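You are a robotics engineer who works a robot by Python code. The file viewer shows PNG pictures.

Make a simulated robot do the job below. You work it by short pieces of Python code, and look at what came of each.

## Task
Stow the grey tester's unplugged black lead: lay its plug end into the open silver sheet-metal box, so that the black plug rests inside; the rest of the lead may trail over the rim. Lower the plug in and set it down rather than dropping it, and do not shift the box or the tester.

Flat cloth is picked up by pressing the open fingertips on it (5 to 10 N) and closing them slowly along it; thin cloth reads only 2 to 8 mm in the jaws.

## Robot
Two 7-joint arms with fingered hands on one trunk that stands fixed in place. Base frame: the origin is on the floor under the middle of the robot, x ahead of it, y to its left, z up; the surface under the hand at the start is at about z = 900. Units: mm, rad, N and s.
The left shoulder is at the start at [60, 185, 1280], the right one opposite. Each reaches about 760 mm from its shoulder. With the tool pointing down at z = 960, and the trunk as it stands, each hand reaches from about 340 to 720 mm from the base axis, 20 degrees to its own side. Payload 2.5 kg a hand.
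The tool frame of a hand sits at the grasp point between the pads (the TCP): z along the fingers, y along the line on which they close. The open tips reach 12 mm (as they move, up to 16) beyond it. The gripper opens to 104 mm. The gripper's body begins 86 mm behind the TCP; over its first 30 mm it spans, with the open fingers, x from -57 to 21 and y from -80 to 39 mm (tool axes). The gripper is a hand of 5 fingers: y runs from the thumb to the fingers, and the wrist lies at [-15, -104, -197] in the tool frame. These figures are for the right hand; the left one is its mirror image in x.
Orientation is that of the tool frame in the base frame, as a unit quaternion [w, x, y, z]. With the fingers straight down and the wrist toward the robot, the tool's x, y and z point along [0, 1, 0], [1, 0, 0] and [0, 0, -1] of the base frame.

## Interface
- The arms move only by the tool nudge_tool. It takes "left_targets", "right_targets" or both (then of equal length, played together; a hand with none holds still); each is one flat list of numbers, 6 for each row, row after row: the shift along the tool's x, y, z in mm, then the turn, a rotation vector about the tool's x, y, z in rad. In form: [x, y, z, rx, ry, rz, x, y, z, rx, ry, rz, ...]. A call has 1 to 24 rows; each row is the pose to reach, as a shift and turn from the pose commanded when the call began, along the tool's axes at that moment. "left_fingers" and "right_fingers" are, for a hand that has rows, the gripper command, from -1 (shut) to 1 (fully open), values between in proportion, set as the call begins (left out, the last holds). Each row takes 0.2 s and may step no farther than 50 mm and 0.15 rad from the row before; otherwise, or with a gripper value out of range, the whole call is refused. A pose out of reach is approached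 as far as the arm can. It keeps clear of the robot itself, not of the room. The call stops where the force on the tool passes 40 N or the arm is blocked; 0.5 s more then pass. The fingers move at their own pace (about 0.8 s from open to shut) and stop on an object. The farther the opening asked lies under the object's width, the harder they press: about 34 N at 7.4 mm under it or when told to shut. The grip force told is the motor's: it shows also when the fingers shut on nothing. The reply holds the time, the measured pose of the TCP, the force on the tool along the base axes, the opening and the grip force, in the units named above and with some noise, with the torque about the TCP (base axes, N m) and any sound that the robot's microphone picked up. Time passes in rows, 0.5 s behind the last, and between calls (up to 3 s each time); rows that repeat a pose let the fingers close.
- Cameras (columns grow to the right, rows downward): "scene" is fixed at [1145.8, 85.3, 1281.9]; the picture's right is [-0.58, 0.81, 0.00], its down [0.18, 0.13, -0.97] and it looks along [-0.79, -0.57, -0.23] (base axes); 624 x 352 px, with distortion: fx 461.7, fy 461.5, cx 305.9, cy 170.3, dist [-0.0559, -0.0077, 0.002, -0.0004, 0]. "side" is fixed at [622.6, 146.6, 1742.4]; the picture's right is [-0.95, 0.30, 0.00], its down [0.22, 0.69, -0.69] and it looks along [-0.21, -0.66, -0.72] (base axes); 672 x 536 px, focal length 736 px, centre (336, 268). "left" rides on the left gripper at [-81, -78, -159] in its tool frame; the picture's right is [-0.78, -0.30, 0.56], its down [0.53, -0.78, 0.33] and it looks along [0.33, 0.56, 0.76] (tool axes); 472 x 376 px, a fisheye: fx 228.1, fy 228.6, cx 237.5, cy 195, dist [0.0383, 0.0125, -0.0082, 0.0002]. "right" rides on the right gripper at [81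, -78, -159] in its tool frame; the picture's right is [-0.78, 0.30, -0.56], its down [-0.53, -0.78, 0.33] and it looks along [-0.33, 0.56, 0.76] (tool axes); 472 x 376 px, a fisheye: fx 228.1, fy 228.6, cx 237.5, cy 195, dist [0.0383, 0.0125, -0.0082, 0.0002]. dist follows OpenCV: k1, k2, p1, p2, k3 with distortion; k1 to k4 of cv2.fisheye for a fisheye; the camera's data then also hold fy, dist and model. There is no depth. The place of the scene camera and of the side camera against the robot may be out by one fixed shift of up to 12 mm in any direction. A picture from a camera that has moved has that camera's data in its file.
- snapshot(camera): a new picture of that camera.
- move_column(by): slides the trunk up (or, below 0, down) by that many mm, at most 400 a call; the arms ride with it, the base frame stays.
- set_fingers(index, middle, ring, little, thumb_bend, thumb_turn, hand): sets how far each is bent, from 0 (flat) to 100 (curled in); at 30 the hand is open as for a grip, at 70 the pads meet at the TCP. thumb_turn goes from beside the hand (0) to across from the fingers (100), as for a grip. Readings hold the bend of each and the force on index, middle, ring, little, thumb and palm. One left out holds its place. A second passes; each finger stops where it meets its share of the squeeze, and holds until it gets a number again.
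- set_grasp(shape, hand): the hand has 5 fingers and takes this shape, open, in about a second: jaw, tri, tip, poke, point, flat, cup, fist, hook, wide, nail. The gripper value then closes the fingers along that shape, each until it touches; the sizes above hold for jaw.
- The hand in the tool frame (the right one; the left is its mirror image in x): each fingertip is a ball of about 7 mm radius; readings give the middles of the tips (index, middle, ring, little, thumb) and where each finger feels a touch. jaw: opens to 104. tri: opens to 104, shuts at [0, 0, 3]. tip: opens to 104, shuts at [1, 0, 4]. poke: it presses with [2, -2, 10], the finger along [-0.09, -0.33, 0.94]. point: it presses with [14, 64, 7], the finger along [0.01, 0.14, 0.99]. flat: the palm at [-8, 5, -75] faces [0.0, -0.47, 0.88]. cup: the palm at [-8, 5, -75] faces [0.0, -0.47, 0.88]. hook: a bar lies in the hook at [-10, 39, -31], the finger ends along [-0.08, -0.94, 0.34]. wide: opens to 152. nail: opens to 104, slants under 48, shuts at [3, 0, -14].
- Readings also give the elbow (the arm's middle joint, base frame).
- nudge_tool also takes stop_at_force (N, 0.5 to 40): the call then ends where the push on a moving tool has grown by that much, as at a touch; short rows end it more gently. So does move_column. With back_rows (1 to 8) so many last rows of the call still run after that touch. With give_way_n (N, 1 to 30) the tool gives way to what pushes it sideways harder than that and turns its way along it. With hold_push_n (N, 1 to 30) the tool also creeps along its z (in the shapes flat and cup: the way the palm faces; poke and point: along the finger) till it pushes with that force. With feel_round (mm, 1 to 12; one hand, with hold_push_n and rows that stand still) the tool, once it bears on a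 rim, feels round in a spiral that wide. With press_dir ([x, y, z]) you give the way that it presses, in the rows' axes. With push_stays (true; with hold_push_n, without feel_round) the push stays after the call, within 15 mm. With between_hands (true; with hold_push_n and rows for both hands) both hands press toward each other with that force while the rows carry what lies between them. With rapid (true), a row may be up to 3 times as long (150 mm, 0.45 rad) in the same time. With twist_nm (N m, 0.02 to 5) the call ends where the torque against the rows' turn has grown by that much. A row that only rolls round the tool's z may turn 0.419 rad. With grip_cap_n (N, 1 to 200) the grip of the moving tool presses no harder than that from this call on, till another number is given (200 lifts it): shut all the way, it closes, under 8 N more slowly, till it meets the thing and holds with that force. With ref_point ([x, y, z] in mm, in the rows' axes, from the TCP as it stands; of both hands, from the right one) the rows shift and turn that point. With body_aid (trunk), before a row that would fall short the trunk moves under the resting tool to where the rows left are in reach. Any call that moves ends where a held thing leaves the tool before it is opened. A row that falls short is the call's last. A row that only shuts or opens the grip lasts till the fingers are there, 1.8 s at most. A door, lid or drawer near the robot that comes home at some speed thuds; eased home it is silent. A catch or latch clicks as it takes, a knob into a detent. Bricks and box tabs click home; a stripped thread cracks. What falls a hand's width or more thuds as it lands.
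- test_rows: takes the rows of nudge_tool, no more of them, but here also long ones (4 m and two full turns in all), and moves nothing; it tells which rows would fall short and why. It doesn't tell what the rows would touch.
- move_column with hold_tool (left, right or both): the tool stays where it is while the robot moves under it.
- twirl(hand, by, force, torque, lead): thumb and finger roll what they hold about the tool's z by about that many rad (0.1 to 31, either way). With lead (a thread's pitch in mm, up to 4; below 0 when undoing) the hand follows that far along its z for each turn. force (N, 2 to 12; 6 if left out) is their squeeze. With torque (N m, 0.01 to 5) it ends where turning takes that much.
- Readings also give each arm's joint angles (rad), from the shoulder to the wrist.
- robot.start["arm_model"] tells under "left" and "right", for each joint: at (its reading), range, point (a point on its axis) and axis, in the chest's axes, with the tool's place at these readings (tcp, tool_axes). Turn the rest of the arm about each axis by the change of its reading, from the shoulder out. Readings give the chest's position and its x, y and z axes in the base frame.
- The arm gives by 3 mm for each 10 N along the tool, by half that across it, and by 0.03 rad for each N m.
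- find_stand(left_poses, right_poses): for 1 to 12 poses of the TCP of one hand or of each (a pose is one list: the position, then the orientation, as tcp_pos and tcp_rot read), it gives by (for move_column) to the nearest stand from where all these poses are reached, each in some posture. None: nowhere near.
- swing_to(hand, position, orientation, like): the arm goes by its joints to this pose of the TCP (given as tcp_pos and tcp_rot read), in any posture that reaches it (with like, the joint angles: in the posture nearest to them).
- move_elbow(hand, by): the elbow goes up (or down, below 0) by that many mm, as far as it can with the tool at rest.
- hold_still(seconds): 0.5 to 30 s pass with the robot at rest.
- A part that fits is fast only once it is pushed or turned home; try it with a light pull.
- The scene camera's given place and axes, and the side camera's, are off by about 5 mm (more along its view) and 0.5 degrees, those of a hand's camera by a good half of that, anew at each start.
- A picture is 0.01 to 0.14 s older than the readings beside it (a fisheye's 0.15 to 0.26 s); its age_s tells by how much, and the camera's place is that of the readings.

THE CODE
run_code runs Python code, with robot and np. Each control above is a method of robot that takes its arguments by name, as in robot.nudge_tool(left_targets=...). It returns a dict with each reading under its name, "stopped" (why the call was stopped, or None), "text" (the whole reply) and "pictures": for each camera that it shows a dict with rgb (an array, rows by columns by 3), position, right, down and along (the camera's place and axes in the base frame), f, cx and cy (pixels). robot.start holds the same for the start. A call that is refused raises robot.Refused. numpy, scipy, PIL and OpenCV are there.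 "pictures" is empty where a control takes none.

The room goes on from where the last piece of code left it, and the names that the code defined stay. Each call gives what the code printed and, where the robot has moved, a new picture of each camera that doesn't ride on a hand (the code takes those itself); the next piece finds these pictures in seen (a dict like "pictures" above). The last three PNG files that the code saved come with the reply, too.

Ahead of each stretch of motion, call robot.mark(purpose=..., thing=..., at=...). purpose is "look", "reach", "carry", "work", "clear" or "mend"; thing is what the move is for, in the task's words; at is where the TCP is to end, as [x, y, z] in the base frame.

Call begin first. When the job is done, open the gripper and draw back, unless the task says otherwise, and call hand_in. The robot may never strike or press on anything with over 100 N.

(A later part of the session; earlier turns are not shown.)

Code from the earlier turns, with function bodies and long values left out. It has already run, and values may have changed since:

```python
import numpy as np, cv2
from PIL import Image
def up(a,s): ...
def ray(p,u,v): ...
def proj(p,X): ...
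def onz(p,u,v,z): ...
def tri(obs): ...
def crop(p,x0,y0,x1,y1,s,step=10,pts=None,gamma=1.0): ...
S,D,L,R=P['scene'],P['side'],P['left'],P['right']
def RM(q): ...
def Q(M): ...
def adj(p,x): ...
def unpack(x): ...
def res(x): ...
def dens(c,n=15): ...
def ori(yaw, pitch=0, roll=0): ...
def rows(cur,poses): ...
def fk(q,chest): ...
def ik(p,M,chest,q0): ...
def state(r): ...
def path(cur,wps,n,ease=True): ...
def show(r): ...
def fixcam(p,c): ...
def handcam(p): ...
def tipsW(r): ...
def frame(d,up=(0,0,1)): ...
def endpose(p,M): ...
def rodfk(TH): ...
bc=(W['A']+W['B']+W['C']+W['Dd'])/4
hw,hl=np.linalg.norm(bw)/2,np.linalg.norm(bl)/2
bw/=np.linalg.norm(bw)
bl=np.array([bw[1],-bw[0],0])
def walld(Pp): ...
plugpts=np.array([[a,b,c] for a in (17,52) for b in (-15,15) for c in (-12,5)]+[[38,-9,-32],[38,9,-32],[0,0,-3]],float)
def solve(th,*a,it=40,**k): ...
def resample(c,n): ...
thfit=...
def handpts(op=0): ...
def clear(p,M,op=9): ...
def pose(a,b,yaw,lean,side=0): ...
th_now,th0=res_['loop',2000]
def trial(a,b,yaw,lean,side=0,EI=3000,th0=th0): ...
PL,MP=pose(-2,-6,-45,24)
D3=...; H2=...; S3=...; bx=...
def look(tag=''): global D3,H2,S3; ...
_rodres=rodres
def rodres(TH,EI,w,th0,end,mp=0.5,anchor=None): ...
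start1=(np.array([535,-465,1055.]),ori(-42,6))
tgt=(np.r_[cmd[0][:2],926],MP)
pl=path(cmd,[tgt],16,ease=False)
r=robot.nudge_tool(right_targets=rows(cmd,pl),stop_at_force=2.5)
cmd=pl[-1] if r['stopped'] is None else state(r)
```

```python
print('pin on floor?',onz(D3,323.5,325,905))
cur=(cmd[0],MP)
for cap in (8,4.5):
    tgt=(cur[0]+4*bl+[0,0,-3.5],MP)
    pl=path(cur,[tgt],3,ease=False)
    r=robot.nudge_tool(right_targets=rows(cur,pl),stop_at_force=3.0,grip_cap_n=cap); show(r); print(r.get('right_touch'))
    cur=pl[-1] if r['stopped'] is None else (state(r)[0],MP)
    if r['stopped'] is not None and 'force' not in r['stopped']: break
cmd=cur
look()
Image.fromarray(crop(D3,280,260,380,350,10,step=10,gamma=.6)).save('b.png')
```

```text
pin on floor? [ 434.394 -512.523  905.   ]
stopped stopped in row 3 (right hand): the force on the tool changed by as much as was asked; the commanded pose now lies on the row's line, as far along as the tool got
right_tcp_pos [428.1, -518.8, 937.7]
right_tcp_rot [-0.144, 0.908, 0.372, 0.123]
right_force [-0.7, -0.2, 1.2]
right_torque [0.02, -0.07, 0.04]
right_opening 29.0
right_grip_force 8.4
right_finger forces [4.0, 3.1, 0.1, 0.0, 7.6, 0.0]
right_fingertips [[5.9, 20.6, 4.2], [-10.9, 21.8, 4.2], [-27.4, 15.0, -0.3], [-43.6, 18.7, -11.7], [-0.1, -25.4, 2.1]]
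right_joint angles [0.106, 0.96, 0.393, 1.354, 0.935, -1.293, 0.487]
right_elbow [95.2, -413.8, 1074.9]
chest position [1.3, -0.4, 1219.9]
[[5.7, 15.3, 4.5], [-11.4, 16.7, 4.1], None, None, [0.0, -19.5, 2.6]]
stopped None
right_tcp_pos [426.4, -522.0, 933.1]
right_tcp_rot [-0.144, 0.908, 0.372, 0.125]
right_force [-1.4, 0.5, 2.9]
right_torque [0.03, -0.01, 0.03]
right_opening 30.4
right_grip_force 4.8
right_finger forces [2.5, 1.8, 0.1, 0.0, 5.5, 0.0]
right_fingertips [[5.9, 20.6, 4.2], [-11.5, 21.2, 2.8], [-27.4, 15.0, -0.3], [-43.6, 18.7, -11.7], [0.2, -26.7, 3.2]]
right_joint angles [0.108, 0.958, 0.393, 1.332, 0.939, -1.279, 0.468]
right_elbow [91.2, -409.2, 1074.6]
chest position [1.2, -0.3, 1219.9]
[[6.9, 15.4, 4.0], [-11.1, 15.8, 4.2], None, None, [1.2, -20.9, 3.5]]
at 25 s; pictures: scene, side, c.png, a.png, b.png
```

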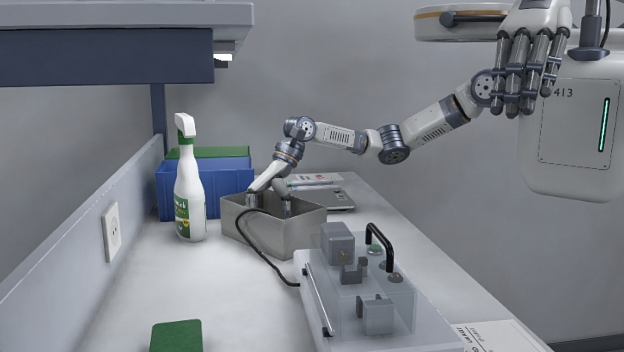

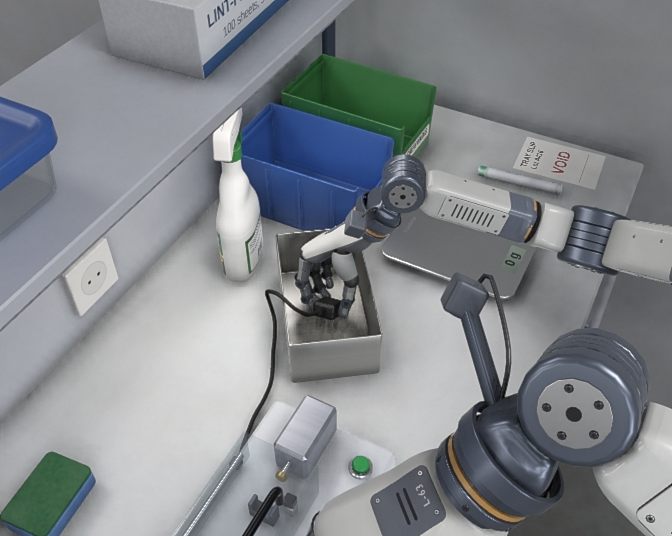

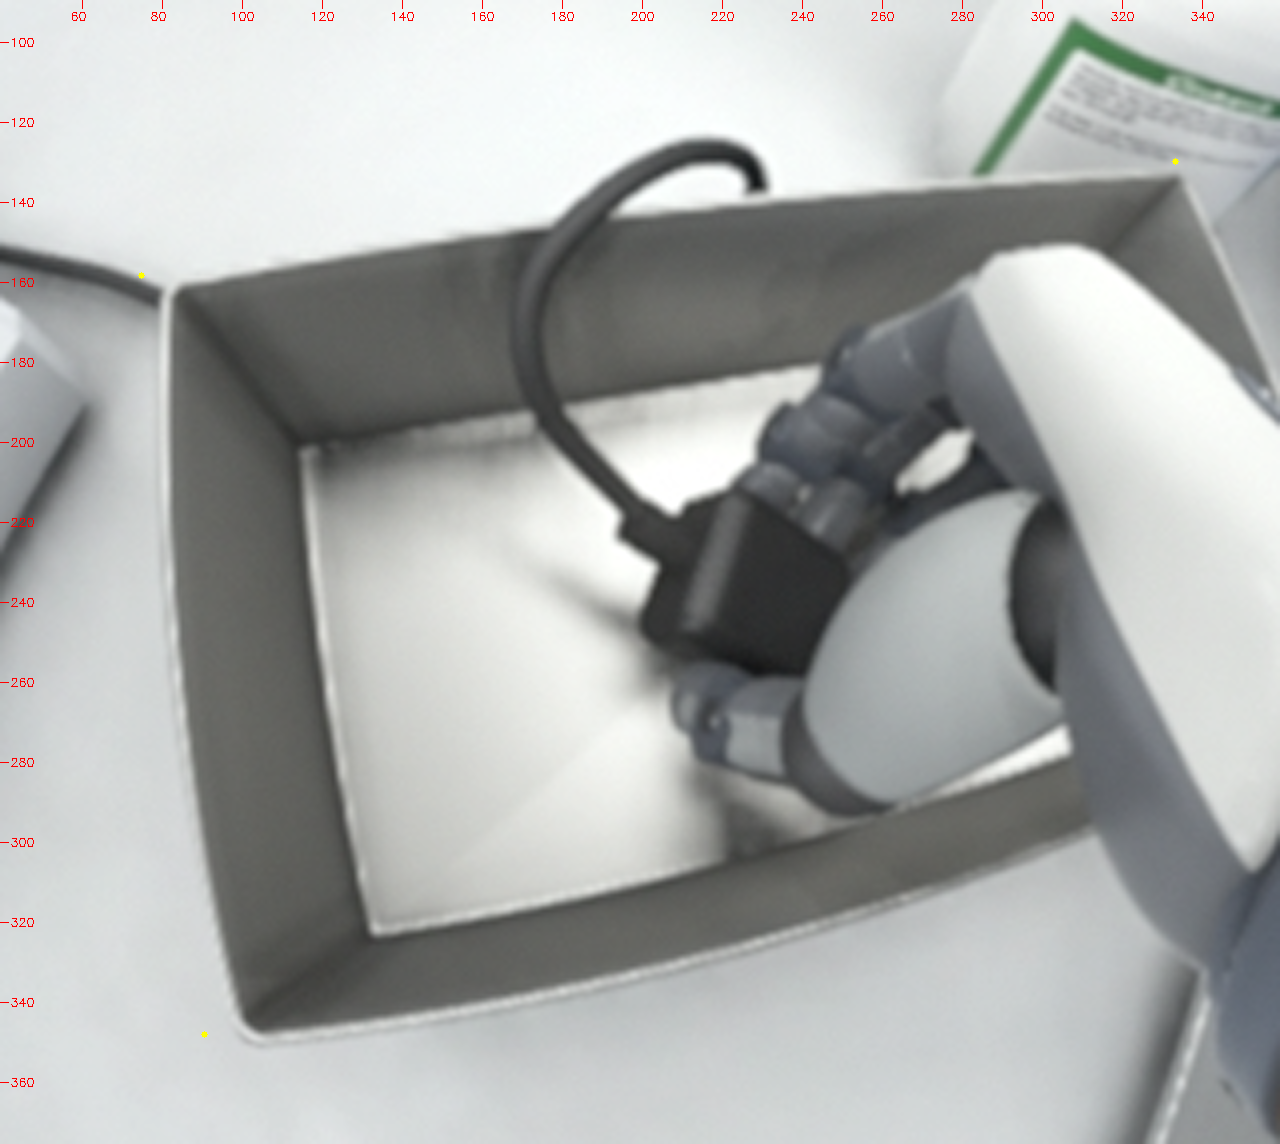

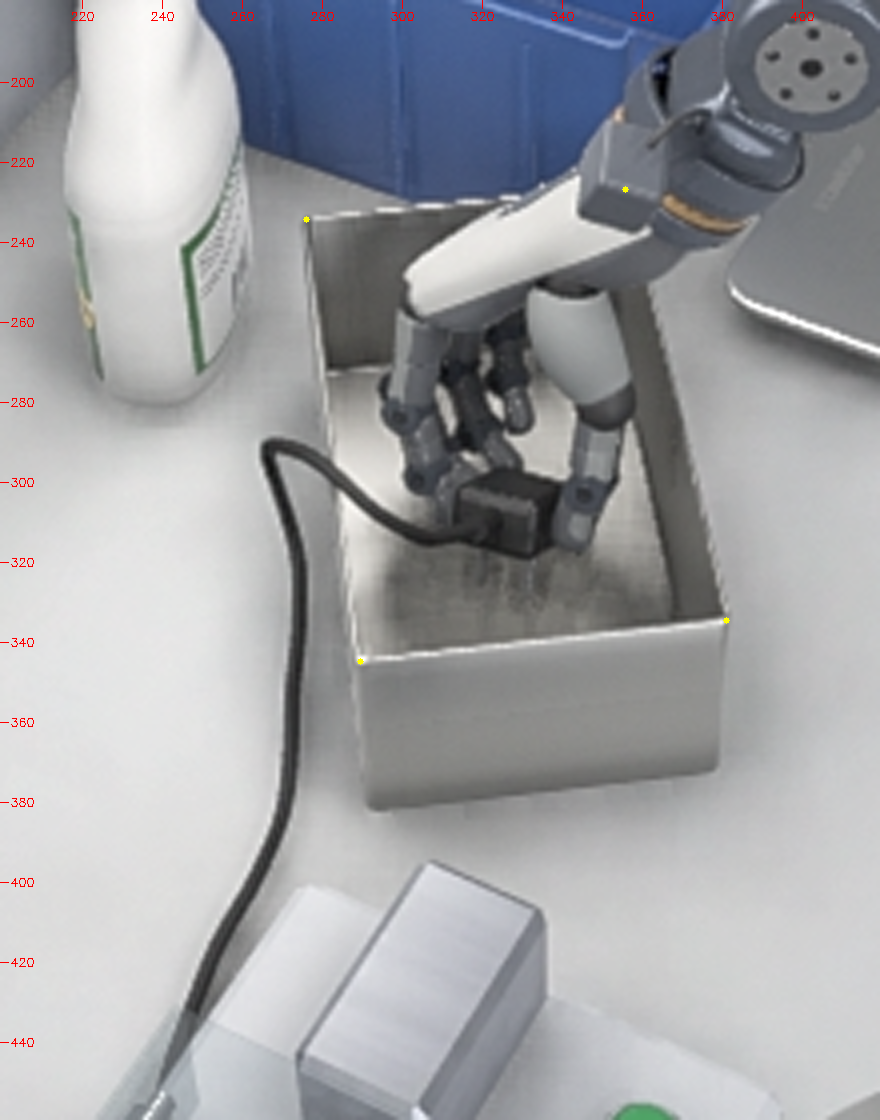

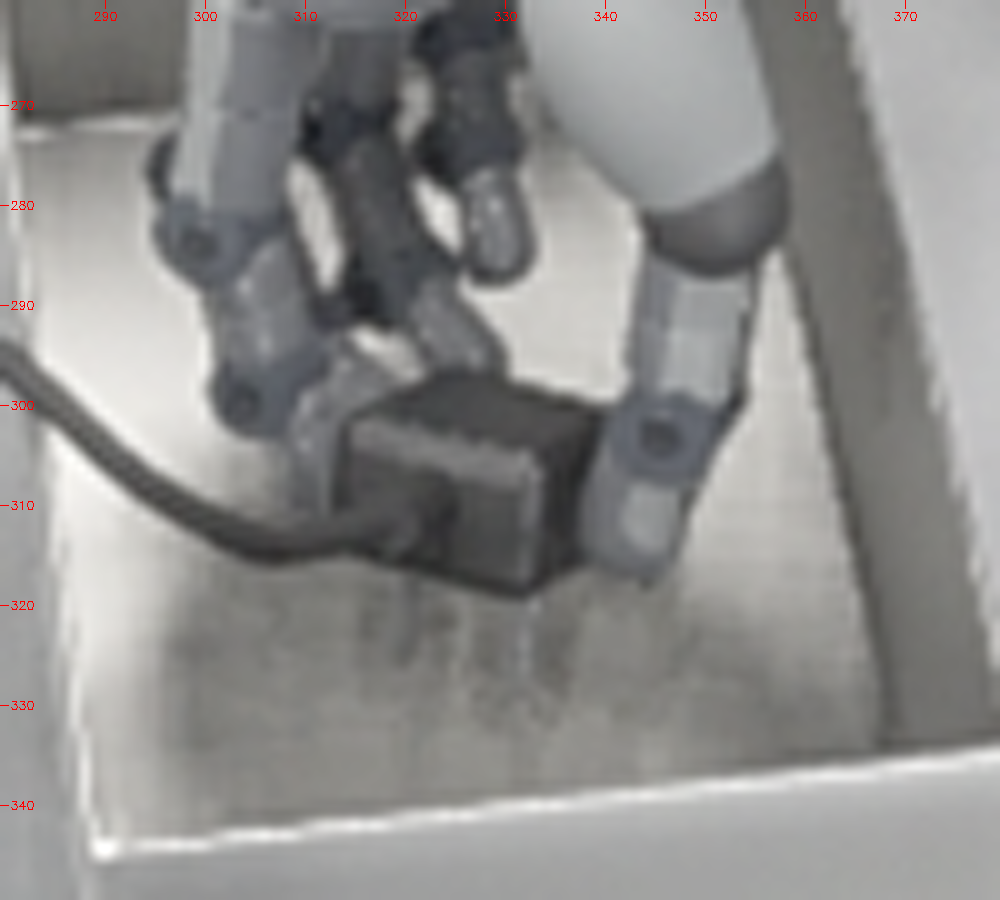

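```python
p,M=state(r);print([np.round(clear(p+[0,0,h],M,9),1) for h in (0,20,40,60,80)])
robot.mark(purpose='clear',thing='black plug, resting in the silver box',at=[400.,-490.,1100.])
r=robot.nudge_tool(right_targets=[0.]*6*3,right_fingers=-0.1); show(r); print([l for l in r['text'].split('\n') if 'sound' in l or 'heard' in l], r.get('right_mean force'))
look()
Image.fromarray(crop(D3,280,260,380,350,10,step=10,gamma=.6)).save('b.png')
```

```text
[array([11.1,  7.6]), array([12.5, 27.6]), array([14.9, 47.6]), array([19.4, 67.6]), array([31.4, 87.6])]
stopped None
right_tcp_pos [426.1, -521.9, 932.8]
right_tcp_rot [-0.144, 0.908, 0.372, 0.124]
right_force [0.2, -0.3, 1.0]
right_torque [0.0, 0.0, 0.02]
right_opening 46.1
right_grip_force 0.0
right_finger forces [0.0, 0.0, 0.1, 0.0, 0.0, 0.0]
right_fingertips [[5.9, 31.7, 3.6], [-11.3, 30.1, 4.0], [-26.8, 30.4, 0.2], [-43.0, 33.1, -11.6], [0.0, -32.1, 3.6]]
right_joint angles [0.106, 0.956, 0.389, 1.332, 0.935, -1.279, 0.469]
right_elbow [93.5, -408.6, 1073.1]
chest position [1.5, -0.6, 1219.9]
[] [-0.34, 0.12, 0.88]
at 27 s; pictures: scene, side, c.png, a.png, b.png
```

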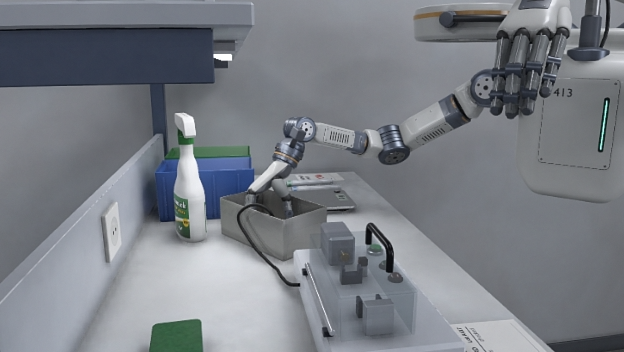

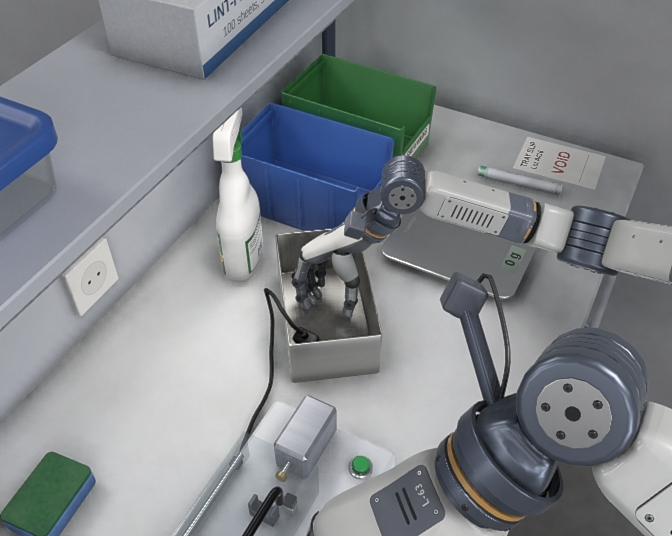

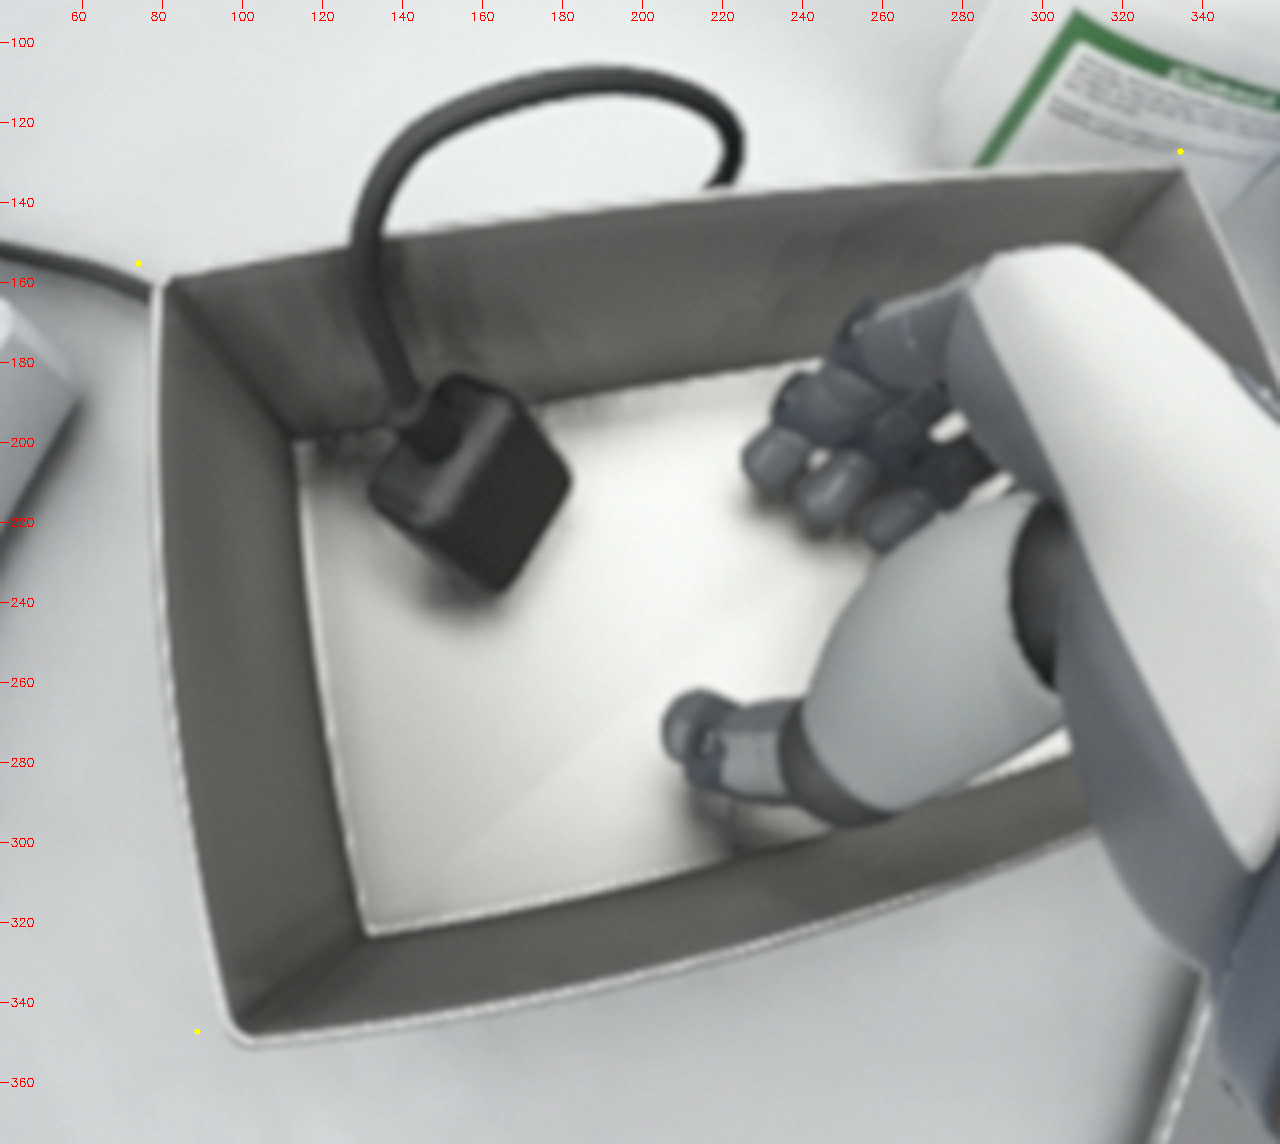

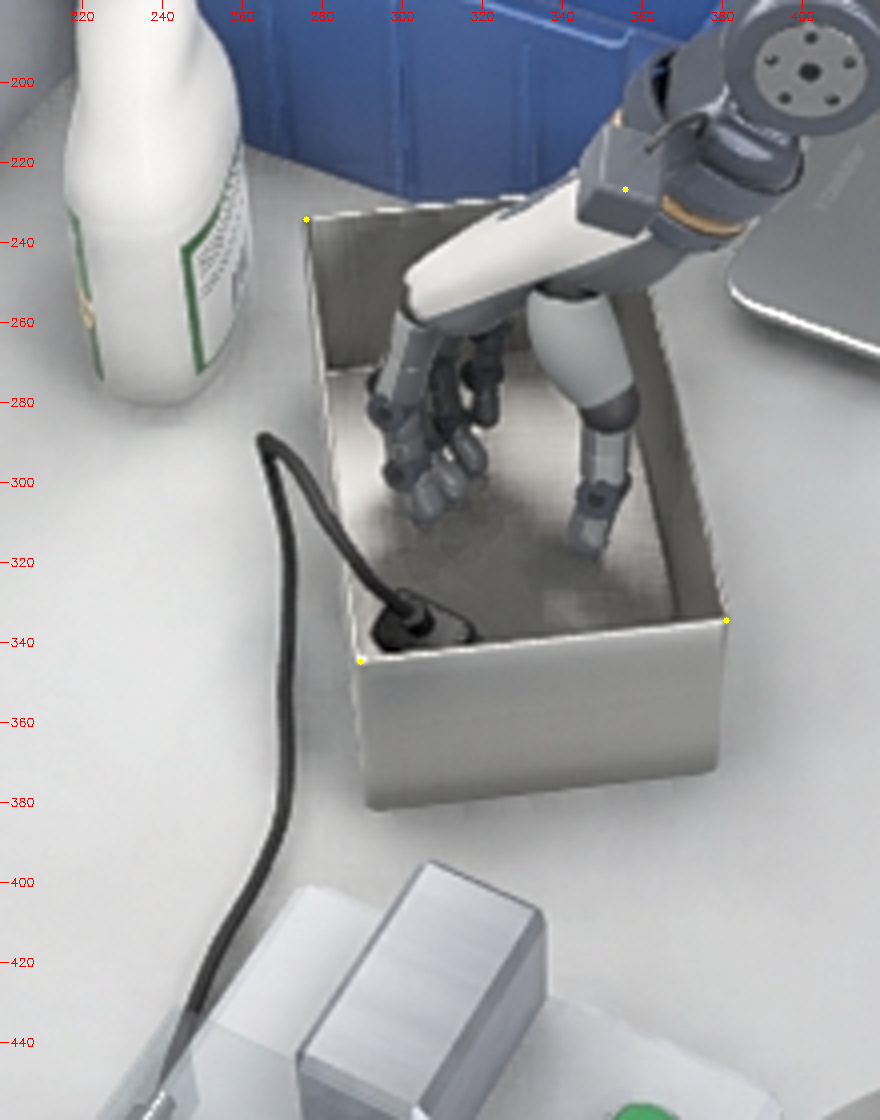

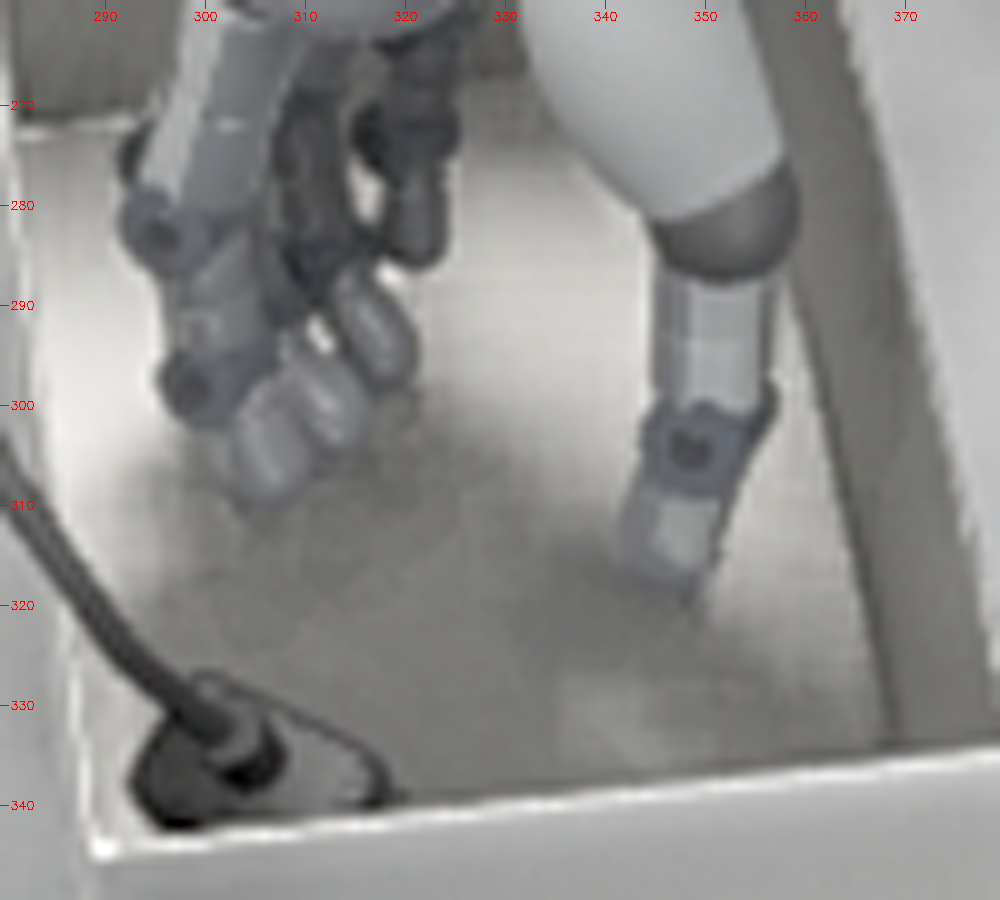

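```python
print(r['text'])
Image.fromarray(crop(H2,105,160,205,255,11,gamma=.5)).save('c.png')
Image.fromarray(crop(S3,225,190,305,240,12,gamma=.7)).save('b.png')
print('relief end',tri([(H2,141.5,195.5),(D3,301.7,333)]))
print('top corner 1',tri([(H2,154,184),(D3,300,327)]))
print('top corner 2',tri([(H2,147,221),(D3,318,338.5)]), tri([(H2,133,213),(D3,318,338.5)]))
```

```text
time_s: 26.5
left_tcp_pos: [540.3, -33.3, 1226.6]
left_tcp_rot: [0.0, 0.707, 0.707, -0.001]
left_force: [-0.3, 0.2, 0.5]
left_mean force: [0.04, -0.17, 0.04]
left_torque: [0.02, 0.0, 0.02]
left_opening: 103.7
left_grip_force: 0.1
left_shape: jaw
left_bend: [30.0, 30.0, 30.0, 30.0, 30.0, 97.0]
left_finger forces: [0.1, 0.0, 0.0, 0.0, 0.0, 0.1]
left_fingertips: [[-5.3, 57.8, 3.7], [11.2, 58.6, 4.3], [27.2, 59.9, 0.2], [42.9, 57.6, -19.1], [0.9, -59.6, 2.0]]
left_joint angles: [2.005, 0.082, -1.459, 1.08, -1.801, 1.553, -2.154]
left_elbow: [304.4, 188.1, 1337.1]
right_tcp_pos: [426.1, -521.9, 932.8]
right_tcp_rot: [-0.144, 0.908, 0.372, 0.124]
right_force: [0.2, -0.3, 1.0]
right_mean force: [-0.34, 0.12, 0.88]
right_torque: [0.0, 0.0, 0.02]
right_opening: 46.1
right_grip_force: 0.0
right_shape: jaw
right_bend: [52.0, 52.0, 53.0, 52.0, 53.0, 100.0]
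right_finger forces: [0.0, 0.0, 0.1, 0.0, 0.0, 0.0]
right_fingertips: [[5.9, 31.7, 3.6], [-11.3, 30.1, 4.0], [-26.8, 30.4, 0.2], [-43.0, 33.1, -11.6], [0.0, -32.1, 3.6]]
right_joint angles: [0.106, 0.956, 0.389, 1.332, 0.935, -1.279, 0.469]
right_elbow: [93.5, -408.6, 1073.1]
right joints allow a turn about the tool's z of: [1.571, -1.047]
trunk travel left (down, up): [-615.0, 325.0]
chest position: [1.5, -0.6, 1219.9]
chest axes: [[1.0, 0.0, 0.0], [0.0, 1.0, 0.0], [0.0, 0.0, 1.0]]
relief end (array([ 475.9, -468.1,  952.4]), [2.5, 2.5])
top corner 1 (array([ 477.9, -478.4,  955.8]), [0.2, 0.2])
top corner 2 (array([ 456.7, -464.1,  939.9]), [0.3, 0.3]) (array([ 460.7, -455.8,  952.2]), [2.1, 2.1])
at 27 s; pictures: c.png, b.png
```

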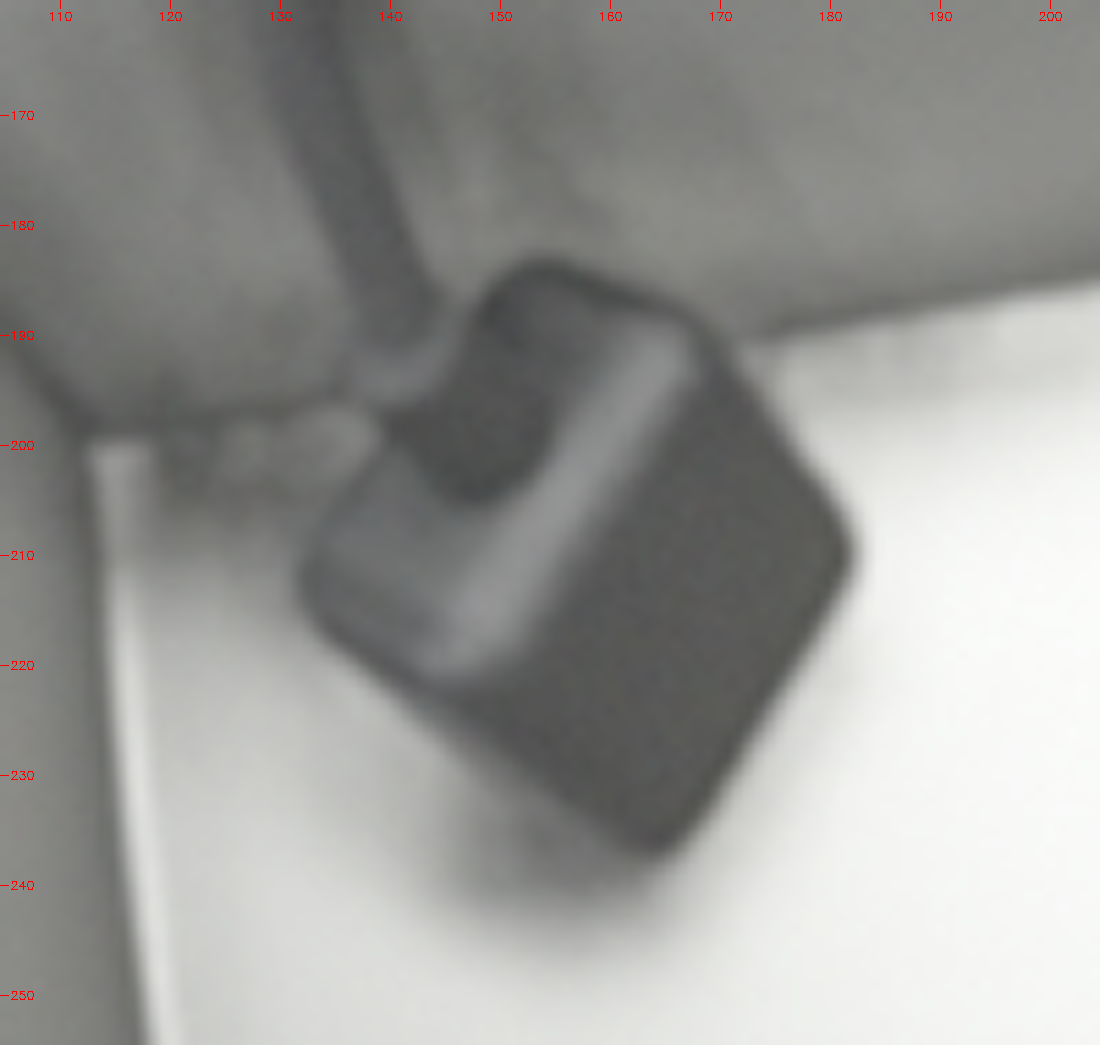

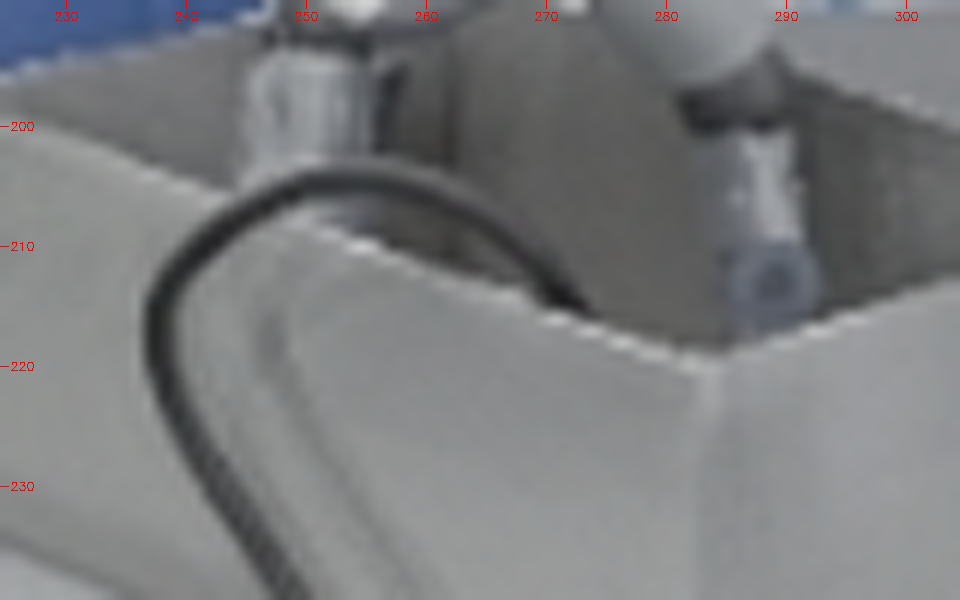

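```python
up1=(cmd[0]+[0,0,105],MP)
pl=path(cmd,[up1],6)
fin=(np.array([345,-455,1110.]),ori(-30,4))
pl2=path(up1,[fin],6)
print(robot.test_rows(right_targets=rows(cmd,pl+pl2))['text'].split('\n')[0])
robot.mark(purpose='clear',thing='black plug, resting in the silver box',at=[float(v) for v in fin[0]])
r=robot.nudge_tool(right_targets=rows(cmd,pl)); show(r); cmd=pl[-1]
Ha=handcam(robot.snapshot(camera='right')['pictures']['right'])
if r['stopped'] is None:
    r=robot.nudge_tool(right_targets=rows(cmd,pl2),right_fingers=1.0); show(r); cmd=pl2[-1]
Hb=handcam(robot.snapshot(camera='right')['pictures']['right'])
Image.fromarray(crop(Ha,80,130,300,350,5,step=10,pts=bx,gamma=.7)).save('a.png')
Image.fromarray(crop(Hb,100,100,320,320,5,step=10,pts=bx,gamma=.7)).save('b.png')
```

```text
every row is in reach
stopped None
right_tcp_pos [426.8, -522.9, 1037.5]
right_tcp_rot [-0.144, 0.909, 0.372, 0.123]
right_force [-0.3, -0.3, -0.9]
right_torque [-0.02, 0.03, -0.01]
right_opening 46.1
right_grip_force 0.0
right_finger forces [0.1, 0.0, 0.0, 0.0, 0.1, 0.1]
right_fingertips [[5.9, 31.7, 3.6], [-11.3, 30.1, 4.0], [-26.8, 30.4, 0.2], [-43.0, 33.1, -11.6], [0.0, -32.1, 3.6]]
right_joint angles [0.265, 1.126, 0.374, 1.393, 1.021, -1.508, 0.553]
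right_elbow [106.8, -430.4, 1119.9]
chest position [1.5, -0.6, 1219.9]
stopped None
right_tcp_pos [343.7, -454.2, 1107.7]
right_tcp_rot [0.034, 0.865, 0.501, 0.015]
right_force [-0.5, 0.2, -0.1]
right_torque [0.01, -0.01, 0.01]
right_opening 102.9
right_grip_force 0.2
right_finger forces [0.0, 0.1, 0.1, 0.0, 0.0, 0.0]
right_fingertips [[6.0, 56.9, 2.2], [-10.3, 59.4, 3.2], [-27.3, 60.1, -0.2], [-43.0, 56.9, -19.3], [0.0, -59.0, 1.8]]
right_joint angles [-0.112, 1.082, 0.855, 2.126, 0.942, -1.822, 0.492]
right_elbow [61.0, -429.9, 1103.0]
chest position [1.4, -0.6, 1219.4]
at 30 s; pictures: scene, side, a.png, b.png
```

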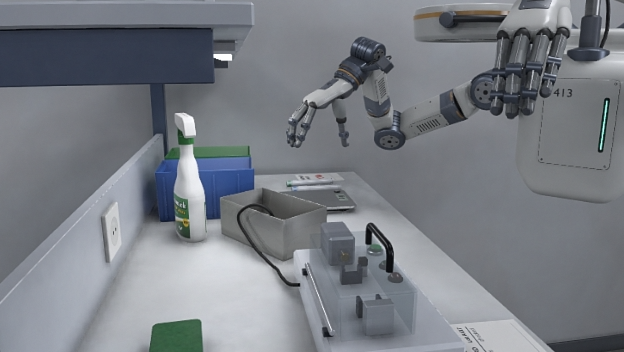

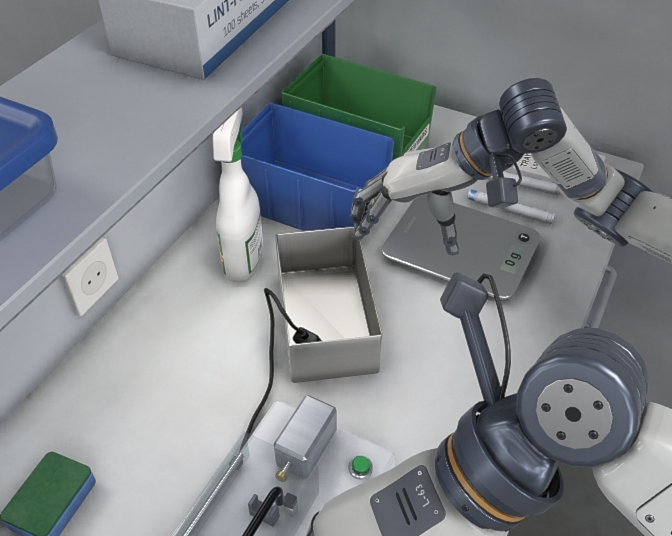

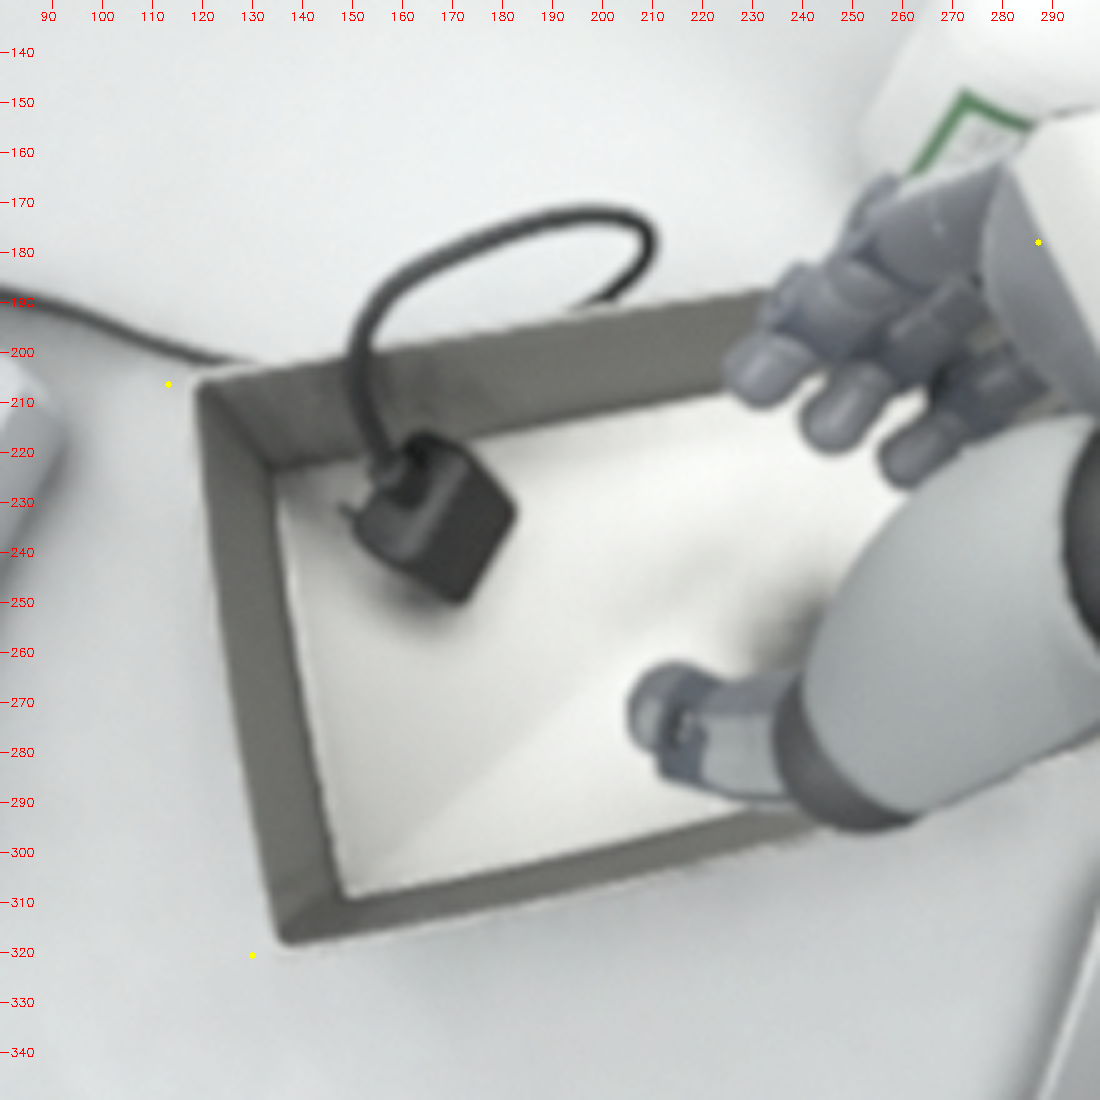

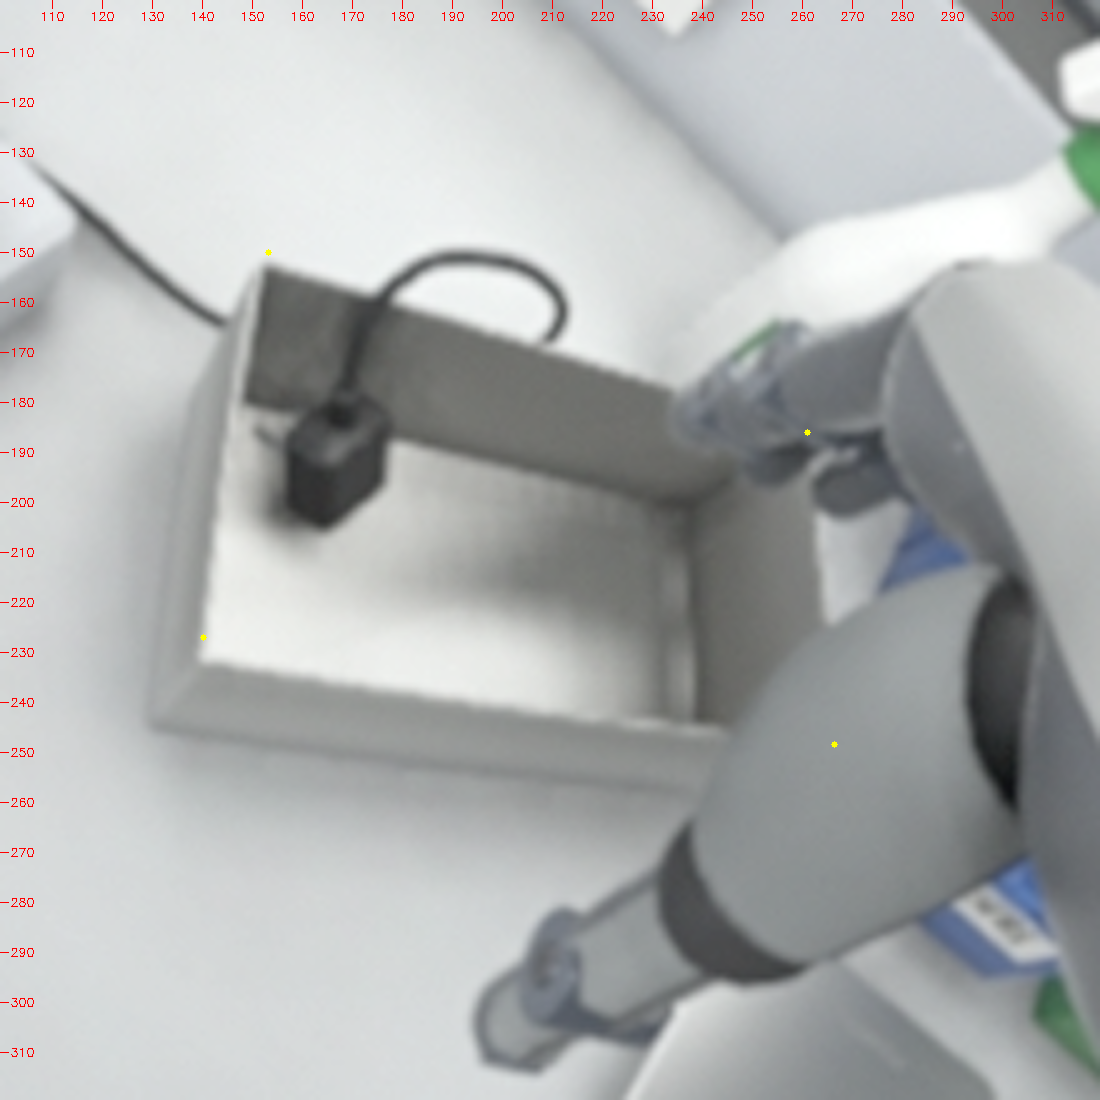

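```python
print('floor corner A',tri([(H2,112.5,199),(Ha,134.3,224),(Hb,148.5,180.5)]))
print('plug low corner (back face)',tri([(H2,164,235.5),(Ha,170.5,249),(Hb,164.3,204.5)]))
print('plug other far corner',tri([(H2,180.5,210),(Ha,181.7,232),(Hb,176,195.5)]))
print('relief end',tri([(H2,141,193.5),(Ha,156.5,223.5),(Hb,168.5,178.5)]))
Dprev=D3['rgb'].copy()
robot.hold_still(seconds=2)
Sn=robot.snapshot(camera='scene')['pictures']['scene'];Dn=robot.snapshot(camera='side')['pictures']['side']
def shift(a,b,x0,y0,x1,y1):
    g=lambda m:cv2.cvtColor(m,cv2.COLOR_RGB2GRAY).astype(np.float32)[y0:y1,x0:x1]
    return np.round(cv2.findTransformECC(g(a),g(b),np.eye(2,3,dtype=np.float32),cv2.MOTION_TRANSLATION)[1][:,2],2)
print('box near',shift(D['rgb'],Dn['rgb'],325,320,392,390),'box far',shift(D['rgb'],Dn['rgb'],268,222,340,280),'tester',shift(S['rgb'],Sn['rgb'],310,240,440,345),'bottle',shift(S['rgb'],Sn['rgb'],165,105,212,245),'plug since release',shift(Dprev,Dn['rgb'],280,322,322,348))
Image.fromarray(np.hstack([crop(D,200,180,420,470,3,step=20),crop(Dn,200,180,420,470,3,step=20)])).save('a.png')
```

```text
floor corner A (array([ 491.7, -439.5,  922. ]), [1.7, 4.8, 5.8])
plug low corner (back face) (array([ 449.9, -473.1,  908.1]), [1.6, 1.2, 0.4])
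plug other far corner (array([ 466.9, -495.3,  911.6]), [1.6, 0.9, 1.1])
relief end (array([ 479.3, -467.6,  947.9]), [2.1, 1.4, 0.8])
box near [-0.05  0.01] box far [0.01 0.01] tester [0.   0.02] bottle [0.01 0.02] plug since release [0.31 0.81]
at 32 s; pictures: scene, side, a.png
```

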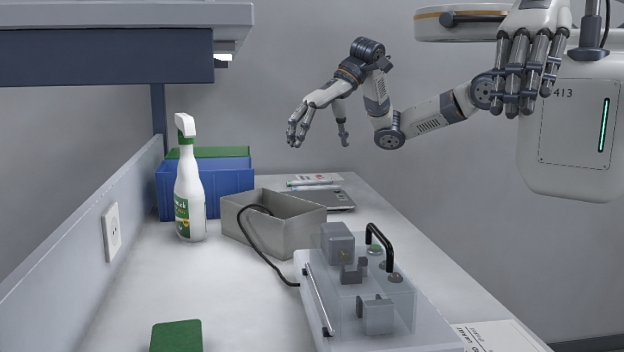

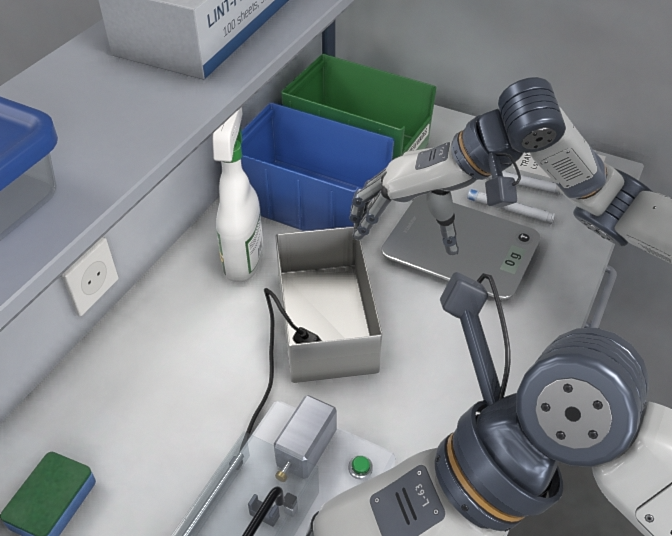

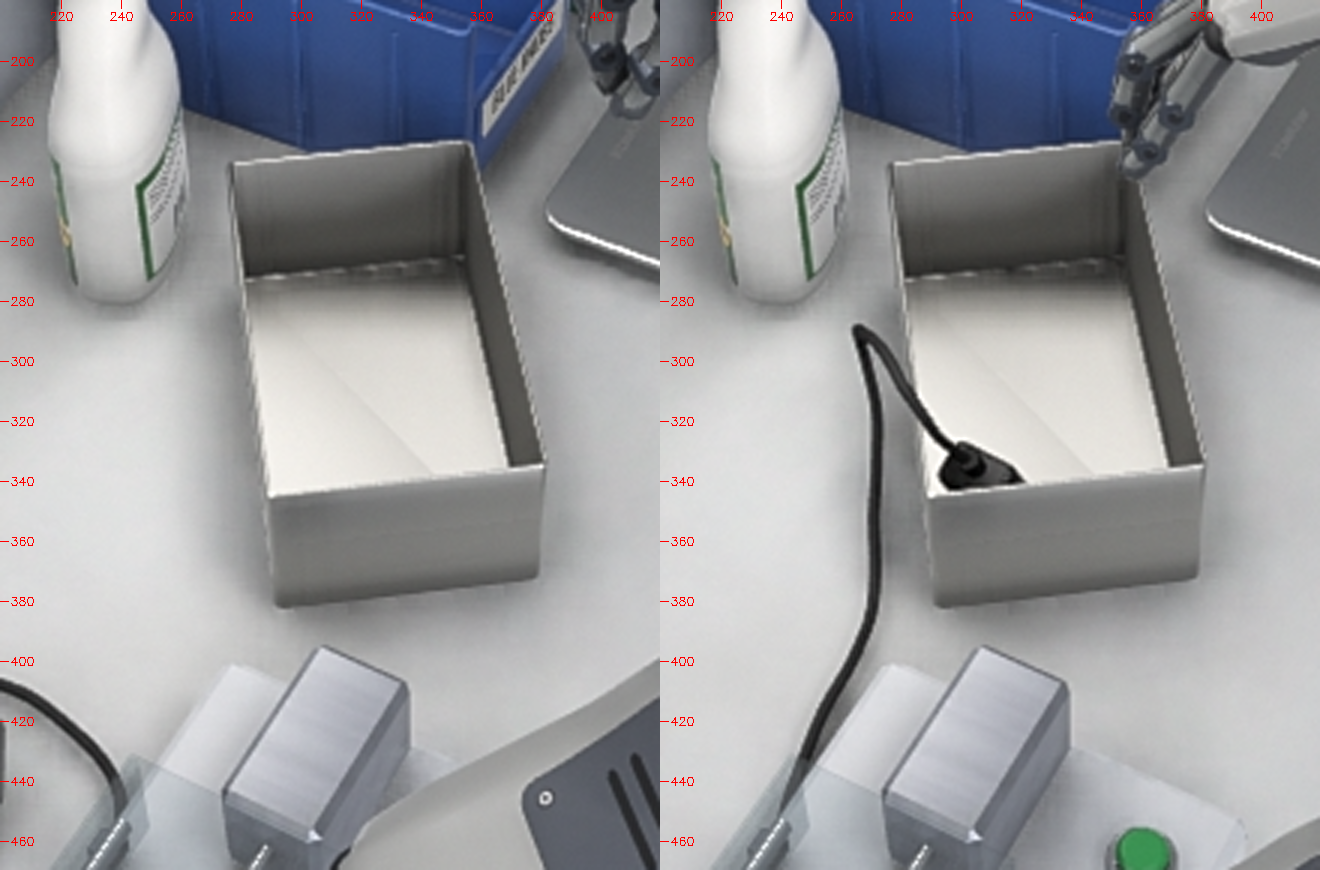

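```python
Hc=robot.snapshot(camera='right')['pictures']['right']
print('plug',shift(Hb['rgb'],Hc['rgb'],155,176,182,210),'box',shift(Hb['rgb'],Hc['rgb'],125,215,240,260),'lead',shift(Hb['rgb'],Hc['rgb'],178,144,218,160))
Image.fromarray(np.hstack([crop(Hb,125,140,225,250,7,gamma=.7),crop(Hc,125,140,225,250,7,gamma=.7)])).save('a.png')
```

```text
plug [ 0.55 -1.61] box [ 0.22 -1.79] lead [ 0.83 -0.37]
at 32 s; pictures: a.png
```

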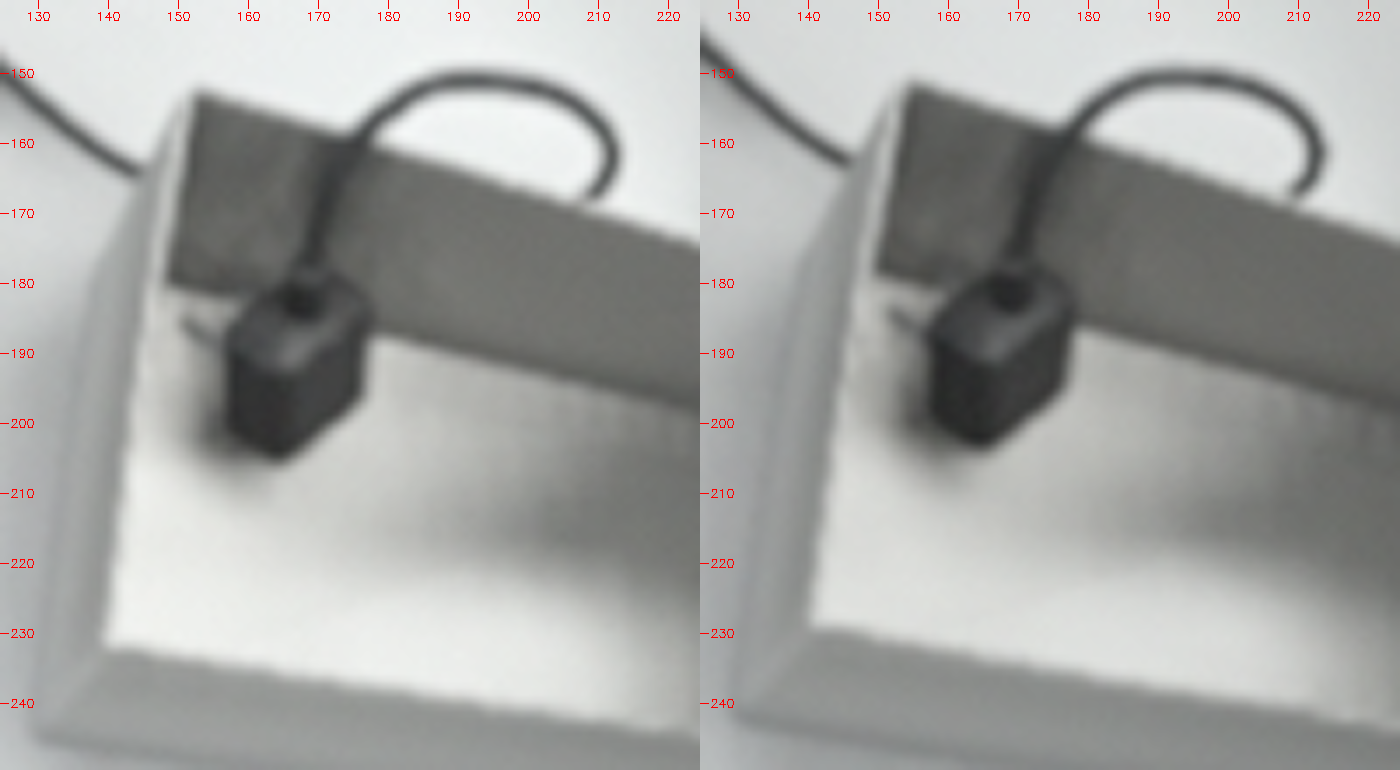

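Request:
hand_in()

```text
Handed in.
```

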